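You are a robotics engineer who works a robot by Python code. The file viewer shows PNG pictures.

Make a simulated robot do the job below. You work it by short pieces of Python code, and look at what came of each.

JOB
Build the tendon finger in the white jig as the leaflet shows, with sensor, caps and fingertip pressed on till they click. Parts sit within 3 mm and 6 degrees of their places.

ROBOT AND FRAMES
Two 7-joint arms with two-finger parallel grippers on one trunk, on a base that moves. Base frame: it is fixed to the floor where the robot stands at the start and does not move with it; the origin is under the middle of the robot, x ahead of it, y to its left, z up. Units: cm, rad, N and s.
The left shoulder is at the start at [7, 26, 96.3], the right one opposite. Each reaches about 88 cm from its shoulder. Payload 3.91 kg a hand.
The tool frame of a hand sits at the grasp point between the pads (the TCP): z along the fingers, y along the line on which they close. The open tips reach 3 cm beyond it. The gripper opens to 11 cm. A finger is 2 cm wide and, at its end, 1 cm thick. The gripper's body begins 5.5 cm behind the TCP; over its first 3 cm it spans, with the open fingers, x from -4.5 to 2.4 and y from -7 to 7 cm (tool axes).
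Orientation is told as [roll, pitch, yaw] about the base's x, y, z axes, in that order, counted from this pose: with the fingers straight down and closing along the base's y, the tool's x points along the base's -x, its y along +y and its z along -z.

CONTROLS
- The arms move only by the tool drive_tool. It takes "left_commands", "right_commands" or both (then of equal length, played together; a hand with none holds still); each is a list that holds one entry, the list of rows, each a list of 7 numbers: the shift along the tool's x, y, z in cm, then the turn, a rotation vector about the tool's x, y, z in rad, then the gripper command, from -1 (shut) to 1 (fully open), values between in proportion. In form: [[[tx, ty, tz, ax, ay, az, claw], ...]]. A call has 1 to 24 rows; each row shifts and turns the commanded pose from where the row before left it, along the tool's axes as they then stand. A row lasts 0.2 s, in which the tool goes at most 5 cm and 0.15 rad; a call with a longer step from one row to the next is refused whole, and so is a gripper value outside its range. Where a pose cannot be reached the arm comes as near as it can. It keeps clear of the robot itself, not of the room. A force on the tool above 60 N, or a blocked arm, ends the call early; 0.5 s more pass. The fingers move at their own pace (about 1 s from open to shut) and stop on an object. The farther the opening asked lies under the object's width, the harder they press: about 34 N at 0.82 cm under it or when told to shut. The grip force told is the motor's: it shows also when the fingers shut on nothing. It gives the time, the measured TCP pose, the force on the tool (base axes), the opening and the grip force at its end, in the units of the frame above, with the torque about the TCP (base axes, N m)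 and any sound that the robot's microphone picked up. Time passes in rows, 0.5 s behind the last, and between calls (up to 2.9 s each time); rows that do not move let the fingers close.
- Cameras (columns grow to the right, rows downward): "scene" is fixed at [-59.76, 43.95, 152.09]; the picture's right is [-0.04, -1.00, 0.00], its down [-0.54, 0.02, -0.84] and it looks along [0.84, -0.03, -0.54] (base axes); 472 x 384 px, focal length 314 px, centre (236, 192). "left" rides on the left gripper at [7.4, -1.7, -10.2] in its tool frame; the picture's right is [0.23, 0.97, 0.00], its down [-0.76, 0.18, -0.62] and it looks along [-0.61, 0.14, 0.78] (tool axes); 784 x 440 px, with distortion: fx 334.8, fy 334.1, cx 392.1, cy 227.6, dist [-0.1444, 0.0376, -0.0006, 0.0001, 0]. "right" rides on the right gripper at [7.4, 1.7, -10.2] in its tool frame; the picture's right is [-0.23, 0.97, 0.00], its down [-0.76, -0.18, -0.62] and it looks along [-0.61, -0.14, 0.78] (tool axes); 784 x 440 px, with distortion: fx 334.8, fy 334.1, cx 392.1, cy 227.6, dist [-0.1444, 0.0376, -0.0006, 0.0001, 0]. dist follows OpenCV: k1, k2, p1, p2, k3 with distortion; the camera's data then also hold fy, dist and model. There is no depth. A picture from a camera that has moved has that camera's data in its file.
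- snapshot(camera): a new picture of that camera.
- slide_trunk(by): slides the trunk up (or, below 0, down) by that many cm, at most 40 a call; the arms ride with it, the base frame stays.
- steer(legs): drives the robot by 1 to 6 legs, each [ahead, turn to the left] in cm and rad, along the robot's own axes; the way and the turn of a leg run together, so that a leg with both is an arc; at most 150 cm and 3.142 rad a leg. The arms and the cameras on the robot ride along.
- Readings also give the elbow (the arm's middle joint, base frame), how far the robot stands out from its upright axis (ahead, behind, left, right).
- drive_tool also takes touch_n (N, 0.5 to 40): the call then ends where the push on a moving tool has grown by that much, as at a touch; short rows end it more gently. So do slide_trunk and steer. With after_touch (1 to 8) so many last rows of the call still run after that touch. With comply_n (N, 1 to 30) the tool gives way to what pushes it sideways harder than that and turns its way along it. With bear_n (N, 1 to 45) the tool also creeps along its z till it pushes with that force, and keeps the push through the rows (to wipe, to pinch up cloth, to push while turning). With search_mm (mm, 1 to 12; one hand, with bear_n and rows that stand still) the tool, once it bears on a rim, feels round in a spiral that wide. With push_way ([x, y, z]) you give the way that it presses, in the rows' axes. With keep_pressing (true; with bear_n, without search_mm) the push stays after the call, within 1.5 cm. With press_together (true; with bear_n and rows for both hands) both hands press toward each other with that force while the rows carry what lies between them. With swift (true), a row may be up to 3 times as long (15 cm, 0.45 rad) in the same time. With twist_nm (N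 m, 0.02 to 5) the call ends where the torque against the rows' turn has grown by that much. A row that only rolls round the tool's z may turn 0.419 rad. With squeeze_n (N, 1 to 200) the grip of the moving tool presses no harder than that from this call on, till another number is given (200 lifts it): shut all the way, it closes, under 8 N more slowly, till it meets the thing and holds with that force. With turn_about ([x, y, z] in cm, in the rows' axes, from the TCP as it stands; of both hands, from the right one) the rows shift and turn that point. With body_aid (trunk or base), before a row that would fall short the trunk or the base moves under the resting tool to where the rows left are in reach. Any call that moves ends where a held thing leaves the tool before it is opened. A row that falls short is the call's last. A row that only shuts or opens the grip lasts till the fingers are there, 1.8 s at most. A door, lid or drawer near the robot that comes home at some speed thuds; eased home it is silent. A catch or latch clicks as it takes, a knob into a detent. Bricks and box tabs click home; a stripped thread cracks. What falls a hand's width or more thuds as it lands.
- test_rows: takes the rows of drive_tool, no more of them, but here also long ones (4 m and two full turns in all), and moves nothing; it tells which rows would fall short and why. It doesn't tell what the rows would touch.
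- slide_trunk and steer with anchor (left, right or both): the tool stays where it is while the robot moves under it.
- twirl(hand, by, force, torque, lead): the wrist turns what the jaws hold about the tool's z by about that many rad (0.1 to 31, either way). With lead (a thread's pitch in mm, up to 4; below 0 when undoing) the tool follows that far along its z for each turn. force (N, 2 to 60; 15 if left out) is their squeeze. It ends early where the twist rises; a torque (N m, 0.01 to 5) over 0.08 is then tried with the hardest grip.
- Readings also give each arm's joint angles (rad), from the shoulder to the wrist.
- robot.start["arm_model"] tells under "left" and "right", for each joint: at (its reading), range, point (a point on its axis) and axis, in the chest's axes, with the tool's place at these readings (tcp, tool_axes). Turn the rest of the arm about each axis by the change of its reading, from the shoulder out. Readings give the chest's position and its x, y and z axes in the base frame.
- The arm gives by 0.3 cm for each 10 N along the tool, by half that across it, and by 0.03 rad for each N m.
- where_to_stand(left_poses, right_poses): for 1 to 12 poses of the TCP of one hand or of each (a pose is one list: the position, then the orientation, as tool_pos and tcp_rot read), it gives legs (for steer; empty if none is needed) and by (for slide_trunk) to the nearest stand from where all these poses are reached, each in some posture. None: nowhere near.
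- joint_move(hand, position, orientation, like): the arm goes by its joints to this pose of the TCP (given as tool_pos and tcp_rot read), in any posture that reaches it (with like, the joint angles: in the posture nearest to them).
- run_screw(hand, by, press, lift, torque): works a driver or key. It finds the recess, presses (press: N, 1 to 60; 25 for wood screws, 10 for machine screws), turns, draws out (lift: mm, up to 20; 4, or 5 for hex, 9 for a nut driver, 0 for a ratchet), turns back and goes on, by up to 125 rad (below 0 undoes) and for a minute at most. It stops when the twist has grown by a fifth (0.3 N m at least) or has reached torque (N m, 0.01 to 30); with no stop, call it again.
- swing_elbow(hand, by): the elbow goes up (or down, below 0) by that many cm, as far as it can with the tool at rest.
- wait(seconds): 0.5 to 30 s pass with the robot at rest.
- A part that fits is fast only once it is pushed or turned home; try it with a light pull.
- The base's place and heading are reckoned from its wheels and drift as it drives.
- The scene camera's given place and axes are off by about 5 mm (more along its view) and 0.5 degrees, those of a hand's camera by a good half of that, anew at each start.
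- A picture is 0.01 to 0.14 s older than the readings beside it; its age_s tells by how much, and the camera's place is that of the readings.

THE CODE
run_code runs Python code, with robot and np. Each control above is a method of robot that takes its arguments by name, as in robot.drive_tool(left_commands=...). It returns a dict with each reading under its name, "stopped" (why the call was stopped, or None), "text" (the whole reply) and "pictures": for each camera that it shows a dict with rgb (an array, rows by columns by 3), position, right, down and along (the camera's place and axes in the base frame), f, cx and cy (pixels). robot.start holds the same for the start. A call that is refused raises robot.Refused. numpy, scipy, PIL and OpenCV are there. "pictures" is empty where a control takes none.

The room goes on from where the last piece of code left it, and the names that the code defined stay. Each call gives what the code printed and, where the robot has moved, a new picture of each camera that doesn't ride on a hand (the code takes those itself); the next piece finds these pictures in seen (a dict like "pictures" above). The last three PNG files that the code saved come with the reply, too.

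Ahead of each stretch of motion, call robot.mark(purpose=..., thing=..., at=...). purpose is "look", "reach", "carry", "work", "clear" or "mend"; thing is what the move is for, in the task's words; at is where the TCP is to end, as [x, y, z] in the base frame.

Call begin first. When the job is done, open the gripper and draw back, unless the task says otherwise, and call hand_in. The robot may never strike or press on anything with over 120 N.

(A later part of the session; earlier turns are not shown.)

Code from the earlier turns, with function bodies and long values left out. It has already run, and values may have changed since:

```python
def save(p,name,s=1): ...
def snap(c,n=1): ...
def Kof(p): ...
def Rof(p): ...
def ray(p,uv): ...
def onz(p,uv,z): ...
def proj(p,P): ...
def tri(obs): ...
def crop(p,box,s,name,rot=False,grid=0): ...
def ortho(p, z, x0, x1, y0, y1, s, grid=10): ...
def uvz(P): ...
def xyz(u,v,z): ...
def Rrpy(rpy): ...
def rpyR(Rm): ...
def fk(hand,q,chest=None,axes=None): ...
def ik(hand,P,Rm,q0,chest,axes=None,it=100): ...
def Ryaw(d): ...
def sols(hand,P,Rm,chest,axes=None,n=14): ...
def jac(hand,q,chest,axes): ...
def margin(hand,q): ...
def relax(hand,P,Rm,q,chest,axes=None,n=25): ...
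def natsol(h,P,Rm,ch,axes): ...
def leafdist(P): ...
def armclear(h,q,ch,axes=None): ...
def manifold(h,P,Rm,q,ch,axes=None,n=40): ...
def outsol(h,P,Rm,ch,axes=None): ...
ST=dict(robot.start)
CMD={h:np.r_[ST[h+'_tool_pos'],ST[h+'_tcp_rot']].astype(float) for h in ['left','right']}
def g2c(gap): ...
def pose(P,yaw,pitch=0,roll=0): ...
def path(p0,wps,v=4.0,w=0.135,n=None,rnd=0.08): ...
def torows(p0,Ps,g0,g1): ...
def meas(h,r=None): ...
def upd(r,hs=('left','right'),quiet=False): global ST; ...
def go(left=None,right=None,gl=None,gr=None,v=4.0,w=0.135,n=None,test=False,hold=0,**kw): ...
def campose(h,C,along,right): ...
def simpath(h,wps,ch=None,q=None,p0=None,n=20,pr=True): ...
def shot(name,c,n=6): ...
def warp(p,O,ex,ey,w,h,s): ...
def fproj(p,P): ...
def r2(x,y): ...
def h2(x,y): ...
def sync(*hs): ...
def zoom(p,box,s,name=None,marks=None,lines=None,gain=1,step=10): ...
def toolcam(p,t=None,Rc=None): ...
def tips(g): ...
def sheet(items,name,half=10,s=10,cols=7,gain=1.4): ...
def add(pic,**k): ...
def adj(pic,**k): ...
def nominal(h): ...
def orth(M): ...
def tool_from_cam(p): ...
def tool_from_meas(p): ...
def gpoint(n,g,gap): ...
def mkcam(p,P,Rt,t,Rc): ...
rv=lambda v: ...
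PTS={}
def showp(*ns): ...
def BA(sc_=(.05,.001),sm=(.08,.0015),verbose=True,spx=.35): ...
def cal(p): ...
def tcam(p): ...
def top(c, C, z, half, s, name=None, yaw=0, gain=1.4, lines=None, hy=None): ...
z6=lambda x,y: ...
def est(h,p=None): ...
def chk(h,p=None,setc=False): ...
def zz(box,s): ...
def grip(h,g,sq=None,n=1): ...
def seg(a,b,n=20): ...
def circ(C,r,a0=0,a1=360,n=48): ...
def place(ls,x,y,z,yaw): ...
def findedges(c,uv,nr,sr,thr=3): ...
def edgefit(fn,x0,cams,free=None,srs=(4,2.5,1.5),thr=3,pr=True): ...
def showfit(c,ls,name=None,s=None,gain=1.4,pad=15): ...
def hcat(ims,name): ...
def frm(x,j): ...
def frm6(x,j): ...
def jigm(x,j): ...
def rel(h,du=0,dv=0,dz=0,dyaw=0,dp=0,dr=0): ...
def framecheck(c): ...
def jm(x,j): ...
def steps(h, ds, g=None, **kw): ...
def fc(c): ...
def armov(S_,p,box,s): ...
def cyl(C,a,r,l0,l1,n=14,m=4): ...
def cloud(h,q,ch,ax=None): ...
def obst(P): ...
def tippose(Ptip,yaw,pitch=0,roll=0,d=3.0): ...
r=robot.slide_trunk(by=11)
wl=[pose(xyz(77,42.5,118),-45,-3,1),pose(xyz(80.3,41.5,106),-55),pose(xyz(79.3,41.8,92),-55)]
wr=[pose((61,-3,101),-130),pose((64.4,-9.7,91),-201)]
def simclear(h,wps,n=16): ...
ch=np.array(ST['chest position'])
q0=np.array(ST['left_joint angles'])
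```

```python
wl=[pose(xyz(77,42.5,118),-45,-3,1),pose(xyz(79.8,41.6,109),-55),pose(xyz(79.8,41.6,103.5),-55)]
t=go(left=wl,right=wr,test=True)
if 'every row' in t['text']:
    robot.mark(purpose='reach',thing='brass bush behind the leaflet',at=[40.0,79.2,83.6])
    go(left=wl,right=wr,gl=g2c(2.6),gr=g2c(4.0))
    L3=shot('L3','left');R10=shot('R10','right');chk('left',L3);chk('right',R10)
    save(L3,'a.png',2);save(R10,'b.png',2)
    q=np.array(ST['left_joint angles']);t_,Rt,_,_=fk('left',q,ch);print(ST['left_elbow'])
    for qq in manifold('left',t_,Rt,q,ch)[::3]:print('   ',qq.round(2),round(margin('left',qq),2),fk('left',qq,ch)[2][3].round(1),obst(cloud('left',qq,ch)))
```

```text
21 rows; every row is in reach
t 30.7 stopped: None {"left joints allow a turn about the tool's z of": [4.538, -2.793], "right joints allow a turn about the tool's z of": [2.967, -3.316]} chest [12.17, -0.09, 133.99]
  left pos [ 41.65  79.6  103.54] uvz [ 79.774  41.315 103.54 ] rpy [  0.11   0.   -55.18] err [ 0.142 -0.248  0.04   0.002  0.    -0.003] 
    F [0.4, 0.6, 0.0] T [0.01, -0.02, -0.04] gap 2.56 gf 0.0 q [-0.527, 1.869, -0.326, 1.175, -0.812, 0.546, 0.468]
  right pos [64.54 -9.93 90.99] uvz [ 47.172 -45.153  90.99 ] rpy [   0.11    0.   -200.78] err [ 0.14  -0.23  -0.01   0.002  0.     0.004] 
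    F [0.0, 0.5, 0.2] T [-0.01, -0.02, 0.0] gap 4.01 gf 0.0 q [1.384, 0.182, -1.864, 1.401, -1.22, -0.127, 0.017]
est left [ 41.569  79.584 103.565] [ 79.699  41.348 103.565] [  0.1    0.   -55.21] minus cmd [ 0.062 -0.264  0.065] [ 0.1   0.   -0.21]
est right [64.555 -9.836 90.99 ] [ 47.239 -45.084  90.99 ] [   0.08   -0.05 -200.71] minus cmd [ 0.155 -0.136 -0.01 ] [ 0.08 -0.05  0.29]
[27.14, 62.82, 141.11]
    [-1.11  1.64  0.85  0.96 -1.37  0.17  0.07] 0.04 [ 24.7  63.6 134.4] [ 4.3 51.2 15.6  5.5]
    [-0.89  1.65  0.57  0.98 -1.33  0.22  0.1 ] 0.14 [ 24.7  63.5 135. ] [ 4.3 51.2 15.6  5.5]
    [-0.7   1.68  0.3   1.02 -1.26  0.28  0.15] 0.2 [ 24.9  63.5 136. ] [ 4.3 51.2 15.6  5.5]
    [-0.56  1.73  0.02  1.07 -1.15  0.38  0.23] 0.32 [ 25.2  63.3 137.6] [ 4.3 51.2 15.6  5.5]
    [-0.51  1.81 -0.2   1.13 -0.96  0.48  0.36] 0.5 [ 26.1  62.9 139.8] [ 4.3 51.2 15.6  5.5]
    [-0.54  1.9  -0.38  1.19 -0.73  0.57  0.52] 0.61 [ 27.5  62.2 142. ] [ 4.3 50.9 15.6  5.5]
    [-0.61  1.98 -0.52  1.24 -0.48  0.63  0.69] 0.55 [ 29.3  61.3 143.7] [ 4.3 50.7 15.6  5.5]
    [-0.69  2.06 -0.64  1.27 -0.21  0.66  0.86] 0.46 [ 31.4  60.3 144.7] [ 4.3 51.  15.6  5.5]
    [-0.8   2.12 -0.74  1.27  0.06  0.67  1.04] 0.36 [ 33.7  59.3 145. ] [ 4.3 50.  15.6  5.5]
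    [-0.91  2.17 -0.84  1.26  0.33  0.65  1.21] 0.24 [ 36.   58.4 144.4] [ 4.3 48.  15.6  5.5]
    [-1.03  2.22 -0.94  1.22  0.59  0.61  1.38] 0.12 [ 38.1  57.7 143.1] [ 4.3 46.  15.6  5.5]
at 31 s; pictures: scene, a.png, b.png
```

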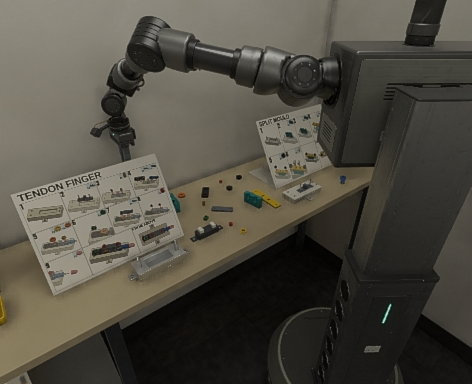

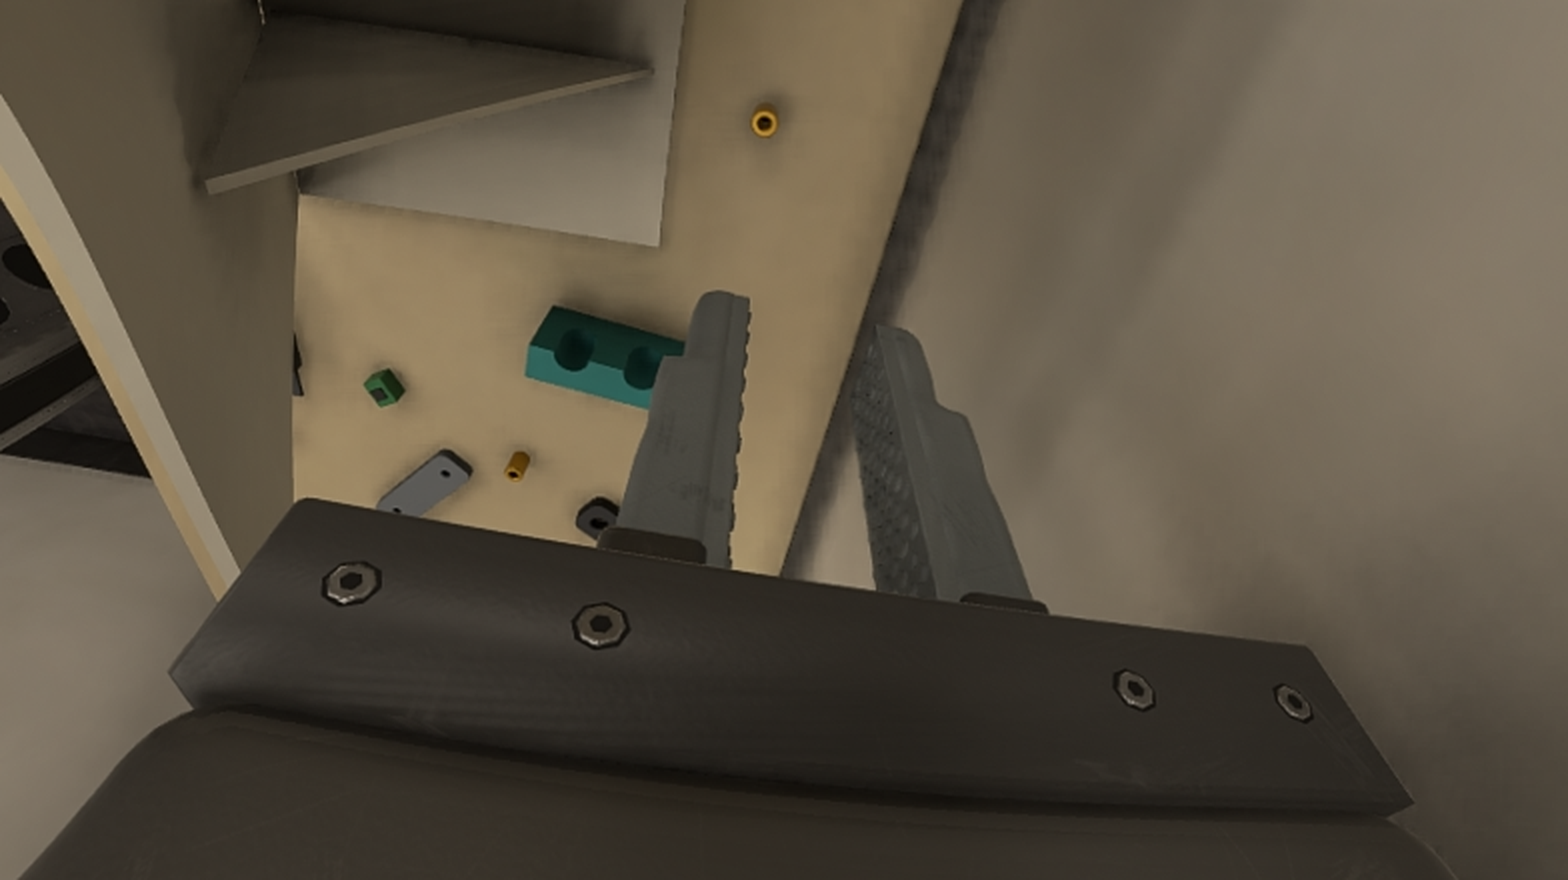

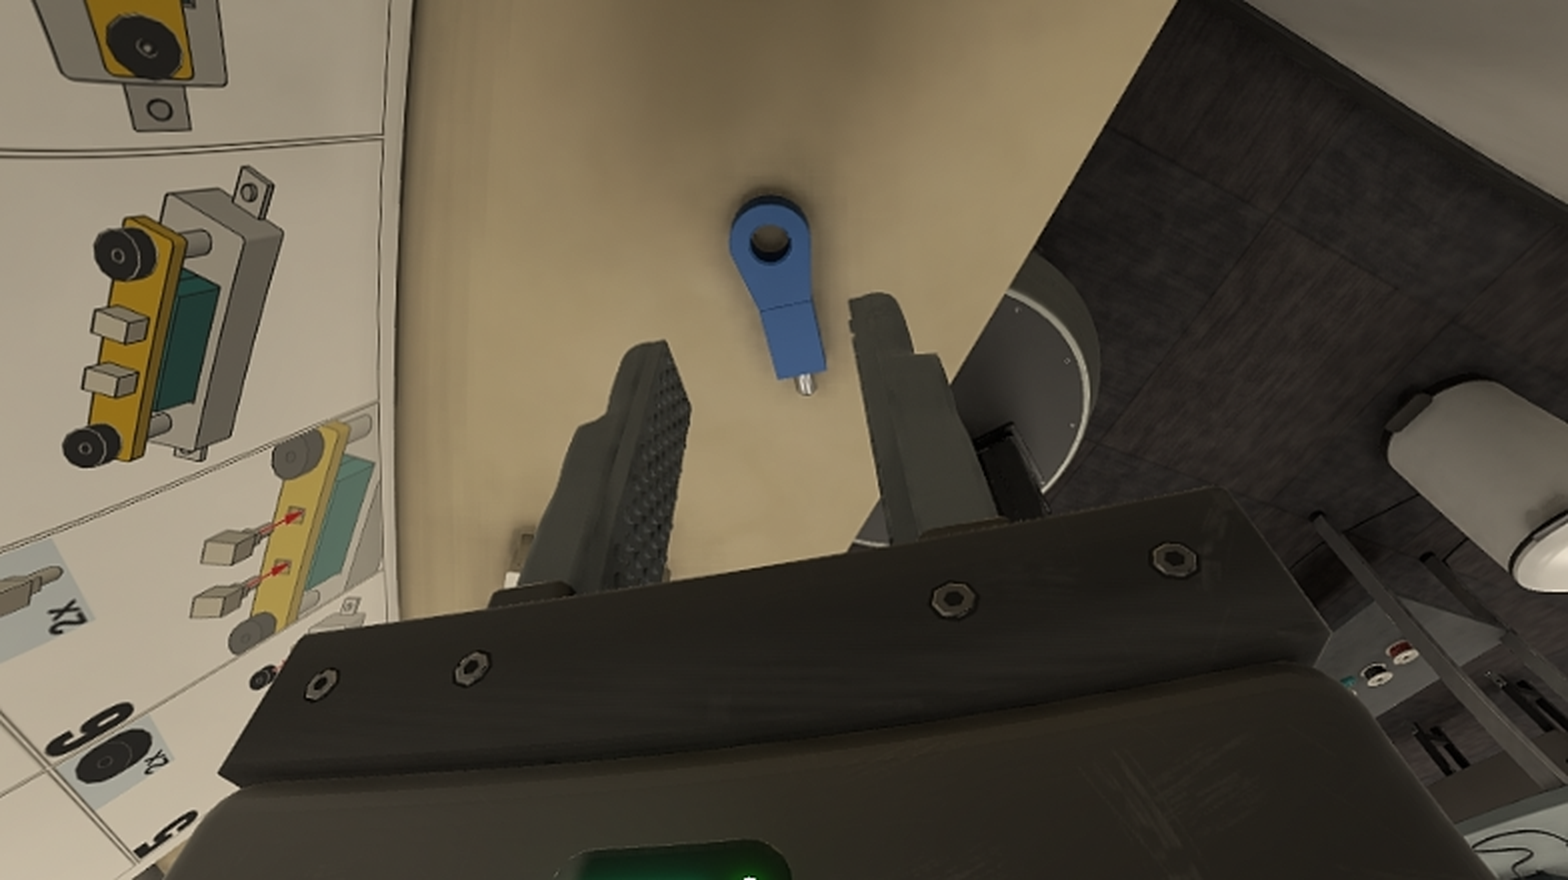

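```python
c=cal(L3);B2=onz(c,h2(765,123),81.8);print(uvz(B2))
def simend(h,wps,n=14,nr=1):
    ch=np.array(ST['chest position']);q=np.array(ST[h+'_joint angles']);O=[];Q=[];em=0
    for p in path(CMD[h],wps,n=n):
        q,e=ik(h,p[:3],Rrpy(p[3:]),q,ch);em=max(e,em)
        if nr:q=relax(h,p[:3],Rrpy(p[3:]),q,ch,n=nr)
        O.append(obst(cloud(h,q,ch)));Q.append(q)
    return q.round(2),round(em,3),np.min(O,0),np.abs(np.diff(Q,axis=0)).max().round(2)
ub,vb,_=uvz(B2)
for dv in (0,3,6,9):
    wl=[pose(xyz(79.5,vb+dv,96),-55),pose(xyz(79,vb+dv*.5,90.5),-55),pose(xyz(ub,vb,87),-55),pose(xyz(ub,vb,83.7),-55)]
    print(dv,simend('left',wl),simend('left',wl,nr=0));go(left=wl,test=True,v=2)
q0=np.array(ST['left_joint angles'])
for z_ in (95,90):
    p=pose(xyz(79,vb,z_),-55)
    for seed in ([.8,1.5,-1.3,1.2,-1.1,.3,.3],[.3,1.45,-.9,1.,-1.1,.3,.3],[.1,1.55,-.6,1.2,-1.1,.3,.3]):
        q,e=ik('left',p[:3],Rrpy(p[3:]),seed,ch);T=[];O=[]
        for s in np.linspace(0,1,21):
            qq=q0+(q-q0)*s;T.append(uvz(fk('left',qq,ch)[0]));O.append(obst(cloud('left',qq,ch)))
        print(z_,q.round(2),round(e,4),np.min(O,0),T[10].round(1))
```

```text
[78.371 41.919 81.8  ]
0 (array([-1.15,  1.76, -0.04,  1.18, -0.41,  0.51,  0.67]), np.float64(0.281), array([ 0.1, 48.1,  2.1,  5.5]), np.float64(0.17)) (array([-1.15,  1.76, -0.04,  1.18, -0.41,  0.51,  0.67]), np.float64(0.281), array([ 0.1, 48.1,  2.1,  5.5]), np.float64(0.24))
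12 rows; left hand would fall short: row 7, 8, 9, 10, 11, 12 (row 7: joint 1 at its end (1 is at the shoulder); short by 1.6 cm and 0.0 rad; another posture of the arm reaches the last pose; with body_aid the robot looks for a place from which the rows are in reach)
3 (array([-1.15,  1.84, -0.22,  1.2 , -0.22,  0.57,  0.79]), np.float64(0.302), array([ 0.1, 48.3,  1.9,  5.5]), np.float64(0.19)) (array([-1.15,  1.76, -0.05,  1.19, -0.38,  0.49,  0.69]), np.float64(0.269), array([ 0.2, 48.9,  2.2,  5.5]), np.float64(0.15))
12 rows; left hand would fall short: row 6, 7, 8, 9, 10, 11, 12 (row 6: joint 1 at its end (1 is at the shoulder); short by 0.5 cm and 0.0 rad; another posture of the arm reaches the last pose; with body_aid the robot looks for a place from which the rows are in reach)
6 (array([-1.15,  1.76, -0.04,  1.18, -0.41,  0.51,  0.67]), np.float64(0.282), array([ 0.1, 48.8,  2.1,  5.5]), np.float64(0.2)) (array([-1.15,  1.76, -0.04,  1.18, -0.41,  0.51,  0.67]), np.float64(0.282), array([ 0.1, 48.8,  2.1,  5.5]), np.float64(0.28))
14 rows; left hand would fall short: row 7, 8, 9, 10, 11, 12, 13, 14 (row 7: joint 1 at its end (1 is at the shoulder); short by 1.6 cm and 0.0 rad; another posture of the arm reaches the last pose; with body_aid the robot looks for a place from which the rows are in reach)
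9 (array([-1.15,  1.86, -0.3 ,  1.24, -0.06,  0.47,  0.91]), np.float64(0.252), array([ 0.1, 48.4,  2.2,  5.5]), np.float64(0.29)) (array([-1.15,  1.76, -0.05,  1.19, -0.38,  0.49,  0.69]), np.float64(0.27), array([ 0.2, 49.2,  2.2,  5.5]), np.float64(0.2))
16 rows; left hand would fall short: row 7, 8, 9, 10, 11, 12, 13, 14, 15, 16 (row 7: joint 1 at its end (1 is at the shoulder); short by 1.4 cm and 0.0 rad; another posture of the arm reaches the last pose; with body_aid the robot looks for a place from which the rows are in reach)
95 [ 0.86  1.45 -1.3   0.89 -1.17  0.21  0.08] 0.0 [ 0.  51.1  8.2  5.5] [76.3 47.9 99.6]
95 [ 0.58  1.42 -0.89  0.83 -1.26  0.11 -0.01] 0.0001 [ 0.9 51.1  9.2  5.5] [ 77.9  47.4 100.3]
95 [ 0.41  1.37 -0.55  0.77 -1.35 -0.03 -0.1 ] 0.0 [ 1.7 49.7  9.3  5.4] [ 79.3  47.2 100.8]
90 [ 0.78  1.36 -1.37  0.77 -1.05  0.28  0.08] 0.0 [ 0.1 49.5  4.9  5.5] [75.5 48.8 96.7]
90 [ 0.58  1.31 -0.94  0.67 -1.19  0.13 -0.08] 0.0 [ 0.  48.5  6.   5.5] [77.4 48.9 97.7]
90 [ 0.48  1.27 -0.64  0.58 -1.27 -0.04 -0.22] 0.0 [ 1.1 46.4  6.1  5.4] [79.1 49.1 98.6]
at 31 s; pictures: scene
```

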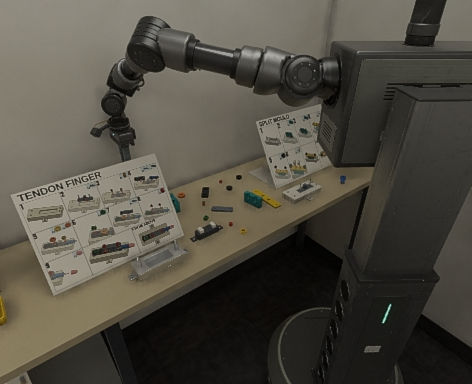

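```python
end=pose(xyz(49.4,-18.4,92),-55)
for via in [[(78,26,104)],[(78,26,104),(60,15,104)],[(78,27,104),(60,22,104),(52,5,98)],[(78,38,113),(62,30,113),(52,12,104)],[(78,38,113),(60,32,113),(52,20,102),(50,5,96)],[(78,27,102),(60,22,96),(52,5,93)],[(78,27,106),(58,22,108),(50,12,98)]]:
    wl=[pose(xyz(*v_),-55) for v_ in via]+[end]
    print(via,simend('left',wl,n=24));go(left=wl,test=True)
for s_ in [(78,24,104),(70,18,104),(62,12,106)]:
    wl=[pose(xyz(78,26,104),-55),pose(xyz(*s_),-55)];qa=simend('left',wl)[0]
    for e_ in [(49.4,-18.4,94),(52,0,98),(56,12,102)]:
        p=pose(xyz(*e_),-55);q=outsol('left',p[:3],Rrpy(p[3:]),ch)
        if q is None:continue
        T=[];O=[]
        for s in np.linspace(0,1,21):
            qq=qa+(q-qa)*s;T.append(uvz(fk('left',qq,ch)[0]));O.append(obst(cloud('left',qq,ch)))
        print(s_,e_,qa,q.round(2),np.min(O,0),T[5].round(0),T[10].round(0),T[15].round(0))
```

```text
[(78, 26, 104)] (array([-1.15,  2.57,  0.58,  2.31, -0.55, -0.17,  2.05]), np.float64(0.516), array([ 3.6,  8.3, 15.5,  5.7]), np.float64(0.16))
19 rows; left hand would fall short: row 13, 14, 15, 16, 17, 18, 19 (row 13: joint 1, 2 at its end (1 is at the shoulder); short by 0.5 cm and 0.0 rad; another posture of the arm reaches the last pose; with body_aid the robot looks for a place from which the rows are in reach)
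[(78, 26, 104), (60, 15, 104)] (array([-1.15,  2.57,  0.58,  2.31, -0.55, -0.17,  2.05]), np.float64(0.516), array([ 3.7, 10. , 15.5,  5.7]), np.float64(0.17))
20 rows; left hand would fall short: row 15, 16, 17, 18, 19, 20 (row 15: joint 1, 2 at its end (1 is at the shoulder); short by 3.1 cm and 0.0 rad; another posture of the arm reaches the last pose; with body_aid the robot looks for a place from which the rows are in reach)
[(78, 27, 104), (60, 22, 104), (52, 5, 98)] (array([-1.15,  2.57,  0.58,  2.31, -0.55, -0.17,  2.05]), np.float64(0.516), array([ 3.7, 10. , 15.5,  5.7]), np.float64(0.43))
21 rows; left hand would fall short: row 14, 16, 17, 18, 19, 20, 21 (row 14: joint 2, 4 at its end (1 is at the shoulder); short by 2.8 cm and 0.0 rad; another posture of the arm reaches the last pose; with body_aid the robot looks for a place from which the rows are in reach)
[(78, 38, 113), (62, 30, 113), (52, 12, 104)] (array([-1.15,  2.57,  0.58,  2.31, -0.55, -0.17,  2.05]), np.float64(0.516), array([ 3.6, 10. , 16.3,  5.8]), np.float64(0.72))
23 rows; left hand would fall short: row 12, 13, 14, 15, 16, 17, 18 (row 12: joint 4 at its end (1 is at the shoulder); short by 2.5 cm and 0.0 rad; another posture of the arm reaches the last pose; with body_aid the robot looks for a place from which the rows are in reach)
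[(78, 38, 113), (60, 32, 113), (52, 20, 102), (50, 5, 96)] (array([-1.15,  2.57,  0.58,  2.31, -0.55, -0.17,  2.05]), np.float64(0.516), array([ 3.6, 10. , 16.3,  5.8]), np.float64(0.7))
24 rows; left hand would fall short: row 13, 14, 15, 16, 17, 18, 19, 20 (row 13: joint 4 at its end (1 is at the shoulder); short by 3.5 cm and 0.0 rad; another posture of the arm reaches the last pose; with body_aid the robot looks for a place from which the rows are in reach)
[(78, 27, 102), (60, 22, 96), (52, 5, 93)] (array([ 1.51,  0.26, -2.13,  2.02, -1.07, -0.3 ,  2.31]), np.float64(0.0), array([ 1.9,  8.9, 15.3,  5.7]), np.float64(0.45))
21 rows; every row is in reach
[(78, 27, 106), (58, 22, 108), (50, 12, 98)] (array([-1.15,  2.57,  0.58,  2.31, -0.55, -0.17,  2.05]), np.float64(0.516), array([ 4.2, 10. , 15.6,  5.7]), np.float64(0.51))
23 rows; left hand would fall short: row 12, 13, 14, 15, 16, 21, 22, 23 (row 12: joint 4 at its end (1 is at the shoulder); short by 1.9 cm and 0.0 rad; another posture of the arm reaches the last pose; with body_aid the robot looks for a place from which the rows are in reach)
(78, 24, 104) (49.4, -18.4, 94) [-0.64  2.01 -0.06  1.64 -0.8   0.3   0.94] [ 1.56  0.25 -2.13  2.07 -1.07 -0.27  2.36] [0.4 5.8 9.7 7. ] [66. 23. 92.] [55.  2. 85.] [ 46. -15.  89.]
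(78, 24, 104) (52, 0, 98) [-0.64  2.01 -0.06  1.64 -0.8   0.3   0.94] [ 1.65  0.77 -2.24  2.5  -1.12 -0.44  2.22] [ 0.8 14.2 11.6  7. ] [66. 25. 96.] [55. 11. 90.] [49.  0. 92.]
(70, 18, 104) (49.4, -18.4, 94) [-0.54  2.   -0.06  2.02 -0.85  0.08  1.2 ] [ 1.56  0.25 -2.13  2.07 -1.07 -0.27  2.36] [ 4.5  7.8 16.  15.2] [61. 16. 94.] [52. -1. 89.] [ 45. -15.  91.]
(70, 18, 104) (52, 0, 98) [-0.54  2.   -0.06  2.02 -0.85  0.08  1.2 ] [ 1.65  0.77 -2.24  2.5  -1.12 -0.44  2.22] [ 5.6 14.9 17.1 15.2] [61. 19. 98.] [53.  8. 93.] [48. -1. 94.]
(62, 12, 106) (49.4, -18.4, 94) [-0.59  2.09  0.06  2.36 -0.85 -0.07  1.55] [ 1.56  0.25 -2.13  2.07 -1.07 -0.27  2.36] [ 9.9 10.2 18.6 17.5] [58. 13. 98.] [50. -2. 92.] [ 43. -15.  92.]
(62, 12, 106) (52, 0, 98) [-0.59  2.09  0.06  2.36 -0.85 -0.07  1.55] [ 1.65  0.77 -2.24  2.5  -1.12 -0.44  2.22] [11.6 14.9 22.6 16.5] [ 57.  16. 101.] [50.  7. 96.] [46. -0. 96.]
at 31 s; pictures: scene
```

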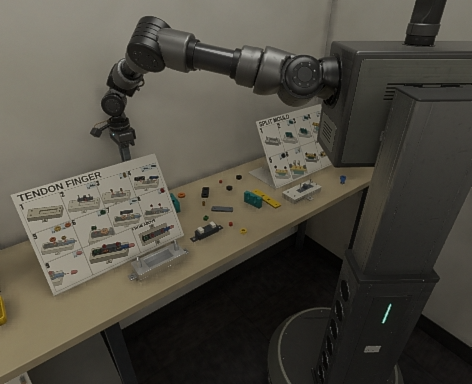

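```python
q0=np.array(ST['left_joint angles'])
for dzt in (-13,-15,-17):
    ch2=ch+[0,0,dzt];q=q0.copy();p0=CMD['left']+[0,0,dzt,0,0,0];print(dzt,obst(cloud('left',q,ch2)))
    for p in path(p0,[pose(xyz(ub,vb,83.7),-55)],n=5):
        q,e=ik('left',p[:3],Rrpy(p[3:]),q,ch2);q=relax('left',p[:3],Rrpy(p[3:]),q,ch2,n=1)
    print('  ',q.round(2),e,obst(cloud('left',q,ch2)),uvz(fk('left',q,ch2)[2][3:6]).round(1).tolist())
    for qq in manifold('left',p[:3],Rrpy(p[3:]),q,ch2)[::4]:print('      ',qq.round(2),obst(cloud('left',qq,ch2)))
for via in [[(79,24,102),(62,17,95),(52,3,93)],[(79,24,102),(60,17,97),(52,3,93)],[(79,24,102),(64,16,96)],[(79,24,103),(66,17,101),(58,15,96),(52,3,93)],[(79,24,103),(66,18,101),(57,18,96),(52,3,93)]]:
    wl=[pose(xyz(*v_),-55) for v_ in via]+[end]
    print(via,simend('left',wl,n=24));go(left=wl,test=True)
```

```text
-13 [ 4.4 47.1  7.2  5.5]
   [-0.83  1.81 -0.18  1.16 -0.63  0.51  0.55] 2.9961687532302503e-05 [ 0.9 46.2  1.5  6.9] [[58.6, 35.7, 124.4], [76.4, 38.7, 109.5], [78.4, 41.9, 102.7]]
       [-1.14  1.66  0.5   1.05 -1.01  0.34  0.26] [ 2.4 48.2  1.5  6.9]
       [-0.91  1.71  0.13  1.09 -0.88  0.41  0.36] [ 2.  47.5  1.5  6.9]
       [-0.83  1.81 -0.18  1.16 -0.63  0.51  0.55] [ 0.9 46.2  1.5  6.9]
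       [-0.89  1.92 -0.39  1.2  -0.3   0.57  0.78] [ 0.6 43.9  1.5  6.9]
       [-1.01  2.02 -0.55  1.22  0.05  0.59  1.02] [ 0.3 41.4  1.5  6.9]
-15 [ 3.9 46.7  5.9  5.5]
   [-0.68  1.81 -0.27  1.18 -0.69  0.5   0.51] 1.3607683459074812e-05 [ 1.  46.6  1.5  6.9] [[58.1, 36.1, 123.6], [76.5, 38.7, 109.5], [78.4, 41.9, 102.7]]
       [-1.13  1.63  0.65  1.04 -1.15  0.26  0.18] [ 2.  49.   1.5  6.9]
       [-0.85  1.66  0.28  1.07 -1.08  0.32  0.23] [ 2.3 48.4  1.5  6.9]
       [-0.68  1.73 -0.08  1.12 -0.91  0.42  0.36] [ 1.9 47.5  1.5  6.9]
       [-0.69  1.84 -0.33  1.2  -0.61  0.53  0.57] [ 0.8 46.   1.5  6.9]
       [-0.8   1.96 -0.5   1.24 -0.27  0.59  0.8 ] [ 0.7 43.6  1.5  6.9]
       [-0.94  2.05 -0.65  1.25  0.08  0.6   1.04] [ 0.2 41.   1.5  6.9]
       [-1.1   2.14 -0.78  1.22  0.43  0.56  1.27] [ 0.4 38.2  1.5  6.9]
-17 [ 3.5 46.4  4.6  5.5]
   [-0.55  1.84 -0.38  1.21 -0.72  0.51  0.51] 4.8251813130779177e-05 [ 1.  46.6  1.5  6.9] [[57.7, 36.2, 123.2], [76.5, 38.6, 109.4], [78.4, 41.9, 102.7]]
       [-1.1   1.6   0.74  1.03 -1.27  0.2   0.12] [ 1.6 49.8  1.5  6.9]
       [-0.79  1.62  0.38  1.04 -1.23  0.23  0.15] [ 1.7 49.4  1.5  6.9]
       [-0.54  1.67  0.01  1.09 -1.13  0.31  0.23] [ 2.  48.5  1.5  6.9]
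       [-0.51  1.78 -0.27  1.17 -0.87  0.46  0.4 ] [ 1.6 47.2  1.5  6.9]
       [-0.61  1.9  -0.46  1.24 -0.55  0.56  0.62] [ 0.7 45.4  1.5  6.9]
       [-0.74  2.01 -0.61  1.28 -0.2   0.61  0.85] [ 0.7 42.9  1.5  6.9]
       [-0.89  2.1  -0.74  1.28  0.16  0.61  1.08] [ 0.1 40.1  1.5  6.9]
       [-1.07  2.17 -0.87  1.24  0.51  0.57  1.31] [ 0.2 37.2  1.5  6.9]
[(79, 24, 102), (62, 17, 95), (52, 3, 93)] (array([-1.15,  2.57,  0.58,  2.31, -0.55, -0.17,  2.05]), np.float64(0.516), array([ 3.5, 10. , 15.4,  5.6]), np.float64(0.28))
21 rows; left hand would fall short: row 13, 14, 15, 16, 17, 18, 19, 20, 21 (row 13: joint 1 at its end (1 is at the shoulder); short by 2.7 cm and 0.0 rad; another posture of the arm reaches the last pose; with body_aid the robot looks for a place from which the rows are in reach)
[(79, 24, 102), (60, 17, 97), (52, 3, 93)] (array([-1.15,  2.57,  0.58,  2.31, -0.55, -0.17,  2.05]), np.float64(0.516), array([ 3.5, 10. , 15.4,  5.6]), np.float64(0.47))
21 rows; left hand would fall short: row 13, 14, 15, 16, 17, 18, 19, 20, 21 (row 13: joint 1 at its end (1 is at the shoulder); short by 1.1 cm and 0.0 rad; another posture of the arm reaches the last pose; with body_aid the robot looks for a place from which the rows are in reach)
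[(79, 24, 102), (64, 16, 96)] (array([-1.15,  2.57,  0.58,  2.31, -0.55, -0.17,  2.05]), np.float64(0.516), array([ 3.4,  9.5, 15.4,  5.6]), np.float64(0.34))
20 rows; left hand would fall short: row 13, 14, 15, 16, 17, 18, 19, 20 (row 13: joint 1, 2 at its end (1 is at the shoulder); short by 1.4 cm and 0.0 rad; another posture of the arm reaches the last pose; with body_aid the robot looks for a place from which the rows are in reach)
[(79, 24, 103), (66, 17, 101), (58, 15, 96), (52, 3, 93)] (array([-1.15,  2.57,  0.58,  2.31, -0.55, -0.17,  2.05]), np.float64(0.516), array([ 3.8, 10. , 15.5,  5.6]), np.float64(0.33))
21 rows; left hand would fall short: row 13, 14, 15, 16, 17, 18, 19, 20, 21 (row 13: joint 1 at its end (1 is at the shoulder); short by 1.2 cm and 0.0 rad; another posture of the arm reaches the last pose; with body_aid the robot looks for a place from which the rows are in reach)
[(79, 24, 103), (66, 18, 101), (57, 18, 96), (52, 3, 93)] (array([-1.15,  2.57,  0.58,  2.31, -0.55, -0.17,  2.05]), np.float64(0.516), array([ 3.8, 10. , 15.5,  5.6]), np.float64(0.31))
22 rows; left hand would fall short: row 14, 15, 16, 17, 18, 19, 20, 21, 22 (row 14: joint 1 at its end (1 is at the shoulder); short by 2.2 cm and 0.0 rad; another posture of the arm reaches the last pose; with body_aid the robot looks for a place from which the rows are in reach)
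at 31 s; pictures: scene
```

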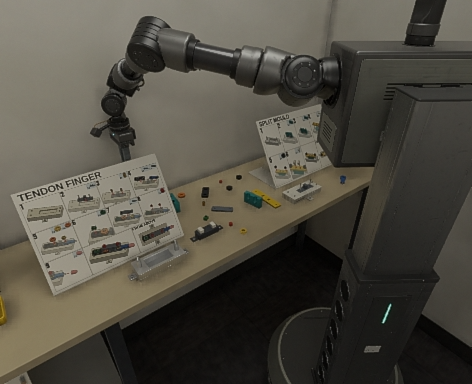

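```python
def simq(h,q,p0,wps,n=14,nr=1):
    O=[];Q=[];em=0
    for p in path(p0,wps,n=n):
        q,e=ik(h,p[:3],Rrpy(p[3:]),q,ch);em=max(e,em)
        if nr:q=relax(h,p[:3],Rrpy(p[3:]),q,ch,n=nr)
        O.append(obst(cloud(h,q,ch)));Q.append(q)
    return q,round(float(em),3),np.min(O,0),float(np.abs(np.diff(Q,axis=0)).max().round(2))
for v_,z_ in [(44,100),(46,100),(46,101.5),(48,101)]:
    p=pose(xyz(79.8,v_,z_),-55);q=simq('left',q0,CMD['left'],[p],4)[0];print(v_,z_,q.round(2),fk('left',q,ch)[2][3].round(1))
    for qq in manifold('left',p[:3],Rrpy(p[3:]),q,ch)[::3]:
        if qq[4]<-.9:
            o_=simq('left',qq,p,[pose(xyz(79,vb,91),-55),pose(xyz(ub,vb,83.7),-55)])
            print('    ',qq.round(2),fk('left',qq,ch)[2][3].round(1),'->',o_[0].round(2),o_[1:])
```

```text
44 100 [-0.79  1.85 -0.26  1.06 -0.63  0.62  0.51] [ 28.3  62.6 138.7]
     [-1.11  1.71  0.49  0.9  -1.09  0.42  0.14] [ 26.4  63.3 134.5] -> [-1.15  1.75 -0.03  1.17 -0.44  0.52  0.65] (0.287, array([ 0.1, 48.3,  2. ,  5.6]), 0.22)
     [-0.94  1.74  0.21  0.95 -0.99  0.49  0.23] [ 26.7  63.2 135.6] -> [-1.15  1.75 -0.03  1.17 -0.44  0.52  0.65] (0.287, array([ 0.1, 48.3,  2. ,  5.6]), 0.21)
46 100 [-0.85  1.84 -0.26  0.99 -0.58  0.69  0.51] [ 28.3  62.6 138. ]
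     [-1.13  1.73  0.39  0.83 -1.02  0.53  0.14] [ 27.1  63.1 134.6] -> [-1.15  1.75 -0.01  1.17 -0.47  0.53  0.63] (0.293, array([ 0. , 48.4,  2. ,  5.5]), 0.19)
46 101.5 [-0.75  1.85 -0.32  1.01 -0.62  0.69  0.48] [ 28.   62.6 139.1]
     [-1.11  1.72  0.49  0.79 -1.14  0.48  0.05] [ 26.8  63.2 134.6] -> [-1.15  1.83 -0.22  1.2  -0.22  0.57  0.79] (0.299, array([ 0.2, 47.9,  1.9,  5.5]), 0.22)
     [-0.95  1.74  0.22  0.85 -1.04  0.54  0.15] [ 26.8  63.1 135.7] -> [-1.15  1.83 -0.22  1.2  -0.22  0.57  0.79] (0.299, array([ 0.2, 47.9,  1.9,  5.5]), 0.22)
48 101 [-0.85  1.84 -0.3   0.93 -0.55  0.76  0.49] [ 28.3  62.7 137.9]
     [-1.15  1.76  0.33  0.74 -1.    0.63  0.11] [ 27.8  63.  134.6] -> [-1.15  1.75 -0.02  1.17 -0.44  0.52  0.64] (0.289, array([ 0.1, 48.4,  2. ,  5.5]), 0.27)
at 31 s; pictures: none, as the robot has not moved
```

```python
u1,v1,_=uvz(PTS['bush1'])
for via in [[(78,26,102),(62,22,96.5)],[(78,25,102),(61,21,96.5)],[(78,25,102),(60,20,96)],[(78,24,102),(59,20,96)],[(78,25,103),(64,23,99),(61,21,95)],[(78,25,102),(64,23,97)],[(78,25,103),(63,22,100),(60,20,95)]]:
    wl=[pose(xyz(*v_),-55) for v_ in via]+[pose(xyz(u1-.5,v1,90),-55)]
    o_=simq('left',q0,CMD['left'],wl,24);print(via,o_[0].round(2),o_[1:]);go(left=wl,test=True);go(left=wl+[pose(xyz(u1,v1,84),-55)],test=True)
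```

```text
[(78, 26, 102), (62, 22, 96.5)] [-1.15  2.06  0.03  1.94 -0.4  -0.15  1.21] (0.009, array([ 1.8, 28.2, 15.4,  5.6]), 0.22)
12 rows; every row is in reach
14 rows; every row is in reach
[(78, 25, 102), (61, 21, 96.5)] [-1.15  2.06  0.03  1.94 -0.4  -0.15  1.21] (0.009, array([ 2.7, 28.2, 15.4,  5.6]), 0.2)
13 rows; every row is in reach
14 rows; every row is in reach
[(78, 25, 102), (60, 20, 96)] [-1.15  2.06  0.03  1.94 -0.4  -0.15  1.21] (0.009, array([ 2.8, 28.2, 15.4,  5.6]), 0.18)
13 rows; every row is in reach
15 rows; every row is in reach
[(78, 24, 102), (59, 20, 96)] [-1.15  2.06  0.03  1.94 -0.4  -0.15  1.21] (0.009, array([ 3. , 28.2, 15.4,  5.6]), 0.2)
14 rows; every row is in reach
15 rows; every row is in reach
[(78, 25, 103), (64, 23, 99), (61, 21, 95)] [-1.15  2.06  0.03  1.94 -0.4  -0.15  1.21] (0.009, array([ 2.7, 28.2, 15.4,  5.6]), 0.26)
13 rows; every row is in reach
14 rows; every row is in reach
[(78, 25, 102), (64, 23, 97)] [-1.15  2.06  0.03  1.94 -0.4  -0.15  1.21] (0.009, array([ 1.6, 28.2, 15.4,  5.6]), 0.21)
12 rows; every row is in reach
13 rows; every row is in reach
[(78, 25, 103), (63, 22, 100), (60, 20, 95)] [-1.15  2.06  0.03  1.94 -0.4  -0.15  1.21] (0.009, array([ 3.2, 28.2, 15.4,  5.6]), 0.27)
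13 rows; every row is in reach
15 rows; every row is in reach
at 31 s; pictures: scene
```

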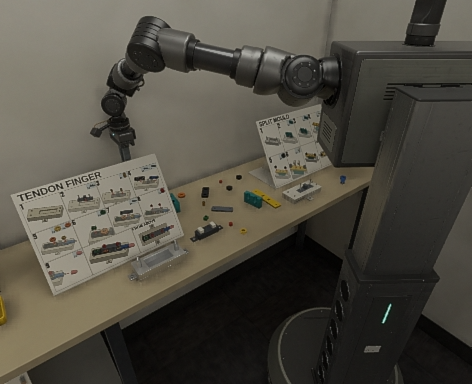

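```python
for u_,v_,z_ in [(80.5,40,101),(80.5,38,101),(80.5,38,99),(80.5,40,99),(80.5,36,100)]:
    p=pose(xyz(u_,v_,z_),-55)
    for seed in ([.9,1.5,-1.3,1.2,-1.1,.3,.3],[.5,1.45,-.9,1.,-1.1,.3,.3],[.2,1.55,-.6,1.2,-1.1,.3,.3]):
        q,e=ik('left',p[:3],Rrpy(p[3:]),seed,ch);T=[];O=[]
        for s in np.linspace(0,1,21):
            qq=q0+(q-q0)*s;T.append(uvz(fk('left',qq,ch)[0]));O.append(obst(cloud('left',qq,ch)))
        o_=simq('left',q,p,[pose(xyz(79,vb,91),-55),pose(xyz(ub,vb,83.7),-55)],nr=0)
        print((u_,v_,z_),q.round(2),round(e,4),np.min(O,0),T[10].round(1),'->',o_[0].round(2),o_[1:])
```

```text
(80.5, 40, 101) [ 1.07  1.46 -1.25  0.9  -1.4   0.07  0.04] 0.0001 [ 0.4 49.8 11.8  4.8] [ 77.3  47.1 102. ] -> [ 0.69  1.21 -1.42  0.56 -0.92  0.39  0.07] (0.0, array([ 2.9, 43.6,  1.5,  4.9]), 0.06)
(80.5, 40, 101) [ 0.82  1.44 -0.91  0.86 -1.45 -0.01 -0.01] 0.0001 [ 1.6 49.8 13.   4.8] [ 78.6  46.7 102.7] -> [ 0.66  1.13 -1.18  0.36 -1.06  0.29 -0.17] (0.0, array([ 2.9, 42.5,  1.5,  4.9]), 0.09)
(80.5, 40, 101) [ 0.78  1.44 -0.84  0.85 -1.47 -0.03 -0.02] 0.0001 [ 1.8 49.8 13.3  4.8] [ 78.8  46.6 102.8] -> [ 0.67  1.12 -1.17  0.31 -1.08  0.29 -0.2 ] (0.0, array([ 2.9, 42. ,  1.5,  4.9]), 0.11)
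(80.5, 38, 101) [ 1.06  1.47 -1.25  0.99 -1.39  0.06  0.13] 0.0 [ 0.2 47.8 11.6  4.8] [ 77.2  45.8 101.7] -> [ 0.69  1.21 -1.43  0.56 -0.92  0.39  0.08] (0.0, array([ 2.9, 43.6,  1.5,  4.9]), 0.06)
(80.5, 38, 101) [ 0.8   1.45 -0.89  0.96 -1.45 -0.02  0.09] 0.0 [ 1.4 47.8 12.8  4.8] [ 78.4  45.3 102.3] -> [ 0.66  1.14 -1.18  0.36 -1.06  0.29 -0.16] (0.0, array([ 2.9, 42.6,  1.5,  4.9]), 0.09)
(80.5, 38, 101) [ 0.75  1.44 -0.81  0.95 -1.47 -0.04  0.08] 0.0001 [ 1.6 47.8 13.1  4.8] [ 78.6  45.1 102.4] -> [ 0.67  1.12 -1.17  0.31 -1.08  0.29 -0.2 ] (0.0, array([ 2.9, 41.9,  1.5,  4.9]), 0.11)
(80.5, 38, 99) [ 1.02  1.45 -1.27  0.98 -1.33  0.09  0.13] 0.0 [ 0.1 47.9 10.5  4.8] [ 76.9  45.9 100.7] -> [ 0.69  1.21 -1.43  0.56 -0.92  0.39  0.08] (0.0, array([ 2.9, 43.6,  1.5,  4.9]), 0.05)
(80.5, 38, 99) [ 0.77  1.43 -0.92  0.94 -1.39  0.01  0.09] 0.0 [ 1.1 47.9 11.7  4.8] [ 78.1  45.5 101.4] -> [ 0.65  1.14 -1.18  0.37 -1.06  0.29 -0.16] (0.0, array([ 2.9, 42.7,  1.5,  4.9]), 0.09)
(80.5, 38, 99) [ 0.57  1.4  -0.6   0.9  -1.47 -0.1   0.03] 0.0 [ 2.1 47.9 12.6  4.8] [ 79.3  45.1 101.8] -> [ 0.68  1.1  -1.17  0.27 -1.09  0.29 -0.23] (0.0, array([ 2.9, 41.3,  1.5,  4.9]), 0.23)
(80.5, 40, 99) [ 1.02  1.45 -1.28  0.89 -1.33  0.11  0.05] 0.0 [ 0.2 49.9 10.7  4.8] [ 77.   47.2 101. ] -> [ 0.69  1.21 -1.42  0.56 -0.92  0.39  0.07] (0.0, array([ 2.9, 43.6,  1.5,  4.9]), 0.05)
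(80.5, 40, 99) [ 0.79  1.43 -0.94  0.84 -1.4   0.02 -0.  ] 0.0 [ 1.2 49.9 11.9  4.8] [ 78.3  46.9 101.7] -> [ 0.65  1.14 -1.18  0.36 -1.06  0.29 -0.16] (0.0, array([ 2.9, 42.6,  1.5,  4.9]), 0.08)
(80.5, 40, 99) [ 0.61  1.39 -0.62  0.79 -1.47 -0.1  -0.07] 0.0 [ 2.3 49.  12.8  4.8] [ 79.6  46.7 102.2] -> [ 0.68  1.1  -1.17  0.27 -1.09  0.29 -0.23] (0.0, array([ 2.9, 41.3,  1.5,  4.9]), 0.23)
(80.5, 36, 100) [ 1.04  1.46 -1.25  1.06 -1.37  0.05  0.21] 0.0 [ 0.1 45.9 10.8  4.8] [ 76.9  44.7 100.9] -> [ 0.69  1.21 -1.43  0.56 -0.91  0.39  0.08] (0.0, array([ 2.8, 43.6,  1.5,  4.9]), 0.06)
(80.5, 36, 100) [ 0.77  1.44 -0.89  1.03 -1.43 -0.02  0.16] 0.0 [ 1.1 45.9 12.   4.8] [ 78.   44.1 101.5] -> [ 0.65  1.14 -1.18  0.36 -1.06  0.29 -0.16] (0.0, array([ 2.9, 42.6,  1.5,  4.9]), 0.09)
(80.5, 36, 100) [ 0.65  1.42 -0.7   1.01 -1.47 -0.07  0.14] 0.0 [ 1.6 45.9 12.6  4.8] [ 78.6  43.8 101.7] -> [ 0.68  1.11 -1.17  0.28 -1.09  0.29 -0.23] (0.0, array([ 2.9, 41.5,  1.5,  4.9]), 0.13)
at 31 s; pictures: none, as the robot has not moved
```

```python
for s_ in [(70,17,104),(70,14,104),(68,16,102),(72,18,101),(74,18,100)]:
  wl=[pose(xyz(79,25,103),-55),pose(xyz(*s_),-55)];o_=simq('left',q0,CMD['left'],wl,12);qa=o_[0];print(s_,qa.round(2),o_[1:])
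  for e_ in [(67,17.5,91)]:
    p=pose(xyz(*e_),-55)
    for seed in ([.8,1.4,-1.5,1.8,-1.1,-.2,.8],[.4,1.45,-1.1,1.8,-1.,-.2,.8],[.1,1.5,-.7,1.8,-1.1,-.2,.8]):
        q,e=ik('left',p[:3],Rrpy(p[3:]),seed,ch);T=[];O=[]
        for s in np.linspace(0,1,21):
            qq=qa+(q-qa)*s;T.append(uvz(fk('left',qq,ch)[0]));O.append(obst(cloud('left',qq,ch)))
        o2=simq('left',q,p,[pose(xyz(u1,v1,83.7),-55),pose(xyz(u1,v1,92),-55),end],n=24,nr=0)
        print('   ',q.round(2),round(e,4),np.min(O,0),T[10].round(1),'->',o2[0].round(2),o2[1:])
```

```text
(70, 17, 104) [-0.57  2.01 -0.02  2.03 -0.85  0.07  1.23] (0.0, array([ 3.7, 27.1, 15.5,  5.6]), 0.1)
    [ 0.88  1.41 -1.42  1.9  -1.1  -0.26  1.03] 0.0 [ 0.7 27.1 14.4 15. ] [67.5 25.1 98. ] -> [ 1.24  0.35 -1.71  2.   -1.47 -0.39  2.25] (0.0, array([ 6.6,  6.6, 15.6, 16.3]), 0.1)
    [ 0.54  1.38 -1.    1.89 -1.18 -0.29  1.01] 0.0 [ 0.7 27.  15.  15. ] [68.4 24.3 98.5] -> [ 1.24  0.35 -1.71  2.   -1.47 -0.39  2.25] (0.0, array([ 6.6,  6.6, 15.6, 16.1]), 0.14)
    [ 0.25  1.33 -0.61  1.88 -1.3  -0.33  0.98] 0.0 [ 1.4 27.  15.6 14.9] [69.  23.4 98.6] -> [ 1.24  0.35 -1.71  2.   -1.47 -0.39  2.25] (0.0, array([ 6.6,  6.6, 15.6, 15.9]), 0.17)
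(70, 14, 104) [-0.69  2.06  0.1   2.05 -0.83  0.07  1.31] (0.0, array([ 3.6, 24.1, 15.5,  5.6]), 0.1)
    [ 0.88  1.41 -1.42  1.9  -1.1  -0.26  1.03] 0.0 [ 0.8 24.1 14.5 14.4] [68.1 25.4 98.9] -> [ 1.24  0.35 -1.71  2.   -1.47 -0.39  2.25] (0.0, array([ 6.6,  6.6, 15.6, 16.3]), 0.1)
    [ 0.54  1.38 -1.    1.89 -1.18 -0.29  1.01] 0.0 [ 0.8 24.1 15.1 14.4] [69.  24.4 99.4] -> [ 1.24  0.35 -1.71  2.   -1.47 -0.39  2.25] (0.0, array([ 6.6,  6.6, 15.6, 16.1]), 0.14)
    [ 0.25  1.33 -0.61  1.88 -1.3  -0.33  0.98] 0.0 [ 1.4 24.1 15.7 14.4] [69.7 23.3 99.4] -> [ 1.24  0.35 -1.71  2.   -1.47 -0.39  2.25] (0.0, array([ 6.6,  6.6, 15.6, 15.9]), 0.17)
(68, 16, 102) [-0.66  2.    0.02  2.09 -0.82 -0.01  1.28] (0.0, array([ 3.6, 25.9, 15.5,  5.6]), 0.1)
    [ 0.88  1.41 -1.42  1.9  -1.1  -0.26  1.03] 0.0 [ 1.1 25.9 14.4 16.3] [66.8 24.7 97.4] -> [ 1.24  0.35 -1.71  2.   -1.47 -0.39  2.25] (0.0, array([ 6.6,  6.6, 15.6, 16.3]), 0.1)
    [ 0.54  1.38 -1.    1.89 -1.18 -0.29  1.01] 0.0 [ 1.2 25.9 15.  16.1] [67.7 23.9 97.8] -> [ 1.24  0.35 -1.71  2.   -1.47 -0.39  2.25] (0.0, array([ 6.6,  6.6, 15.6, 16.1]), 0.14)
    [ 0.25  1.33 -0.61  1.88 -1.3  -0.33  0.98] 0.0 [ 1.7 25.9 15.5 15.9] [68.4 23.  98. ] -> [ 1.24  0.35 -1.71  2.   -1.47 -0.39  2.25] (0.0, array([ 6.6,  6.6, 15.6, 15.9]), 0.17)
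(72, 18, 101) [-0.72  2.    0.03  1.92 -0.78  0.08  1.16] (0.0, array([ 3.7, 27.8, 15.5,  5.6]), 0.08)
    [ 0.88  1.41 -1.42  1.9  -1.1  -0.26  1.03] 0.0 [ 0.  27.1 13.2 13.2] [68.1 26.7 96.8] -> [ 1.24  0.35 -1.71  2.   -1.47 -0.39  2.25] (0.0, array([ 6.6,  6.6, 15.6, 16.3]), 0.1)
    [ 0.54  1.38 -1.    1.89 -1.18 -0.29  1.01] 0.0 [ 0.  27.  14.  13.2] [69.  25.8 97.2] -> [ 1.24  0.35 -1.71  2.   -1.47 -0.39  2.25] (0.0, array([ 6.6,  6.6, 15.6, 16.1]), 0.14)
    [ 0.25  1.33 -0.61  1.88 -1.3  -0.33  0.98] 0.0 [ 0.6 27.  14.6 13.2] [69.5 24.8 97.3] -> [ 1.24  0.35 -1.71  2.   -1.47 -0.39  2.25] (0.0, array([ 6.6,  6.6, 15.6, 15.9]), 0.17)
(74, 18, 100) [-0.81  2.03  0.07  1.83 -0.73  0.12  1.14] (0.0, array([ 3.6, 27.9, 15.5,  5.6]), 0.07)
    [ 0.88  1.41 -1.42  1.9  -1.1  -0.26  1.03] 0.0 [ 0.1 27.1 12.5 11.2] [69.  28.1 96.9] -> [ 1.24  0.35 -1.71  2.   -1.47 -0.39  2.25] (0.0, array([ 6.6,  6.6, 15.6, 16.3]), 0.1)
    [ 0.54  1.38 -1.    1.89 -1.18 -0.29  1.01] 0.0 [ 0.4 27.  13.3 11.2] [69.8 27.1 97.2] -> [ 1.24  0.35 -1.71  2.   -1.47 -0.39  2.25] (0.0, array([ 6.6,  6.6, 15.6, 16.1]), 0.14)
    [ 0.25  1.33 -0.61  1.88 -1.3  -0.33  0.98] 0.0 [ 1.  27.  14.  11.3] [70.3 26.  97.1] -> [ 1.24  0.35 -1.71  2.   -1.47 -0.39  2.25] (0.0, array([ 6.6,  6.6, 15.6, 15.9]), 0.17)
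at 31 s; pictures: none, as the robot has not moved
```

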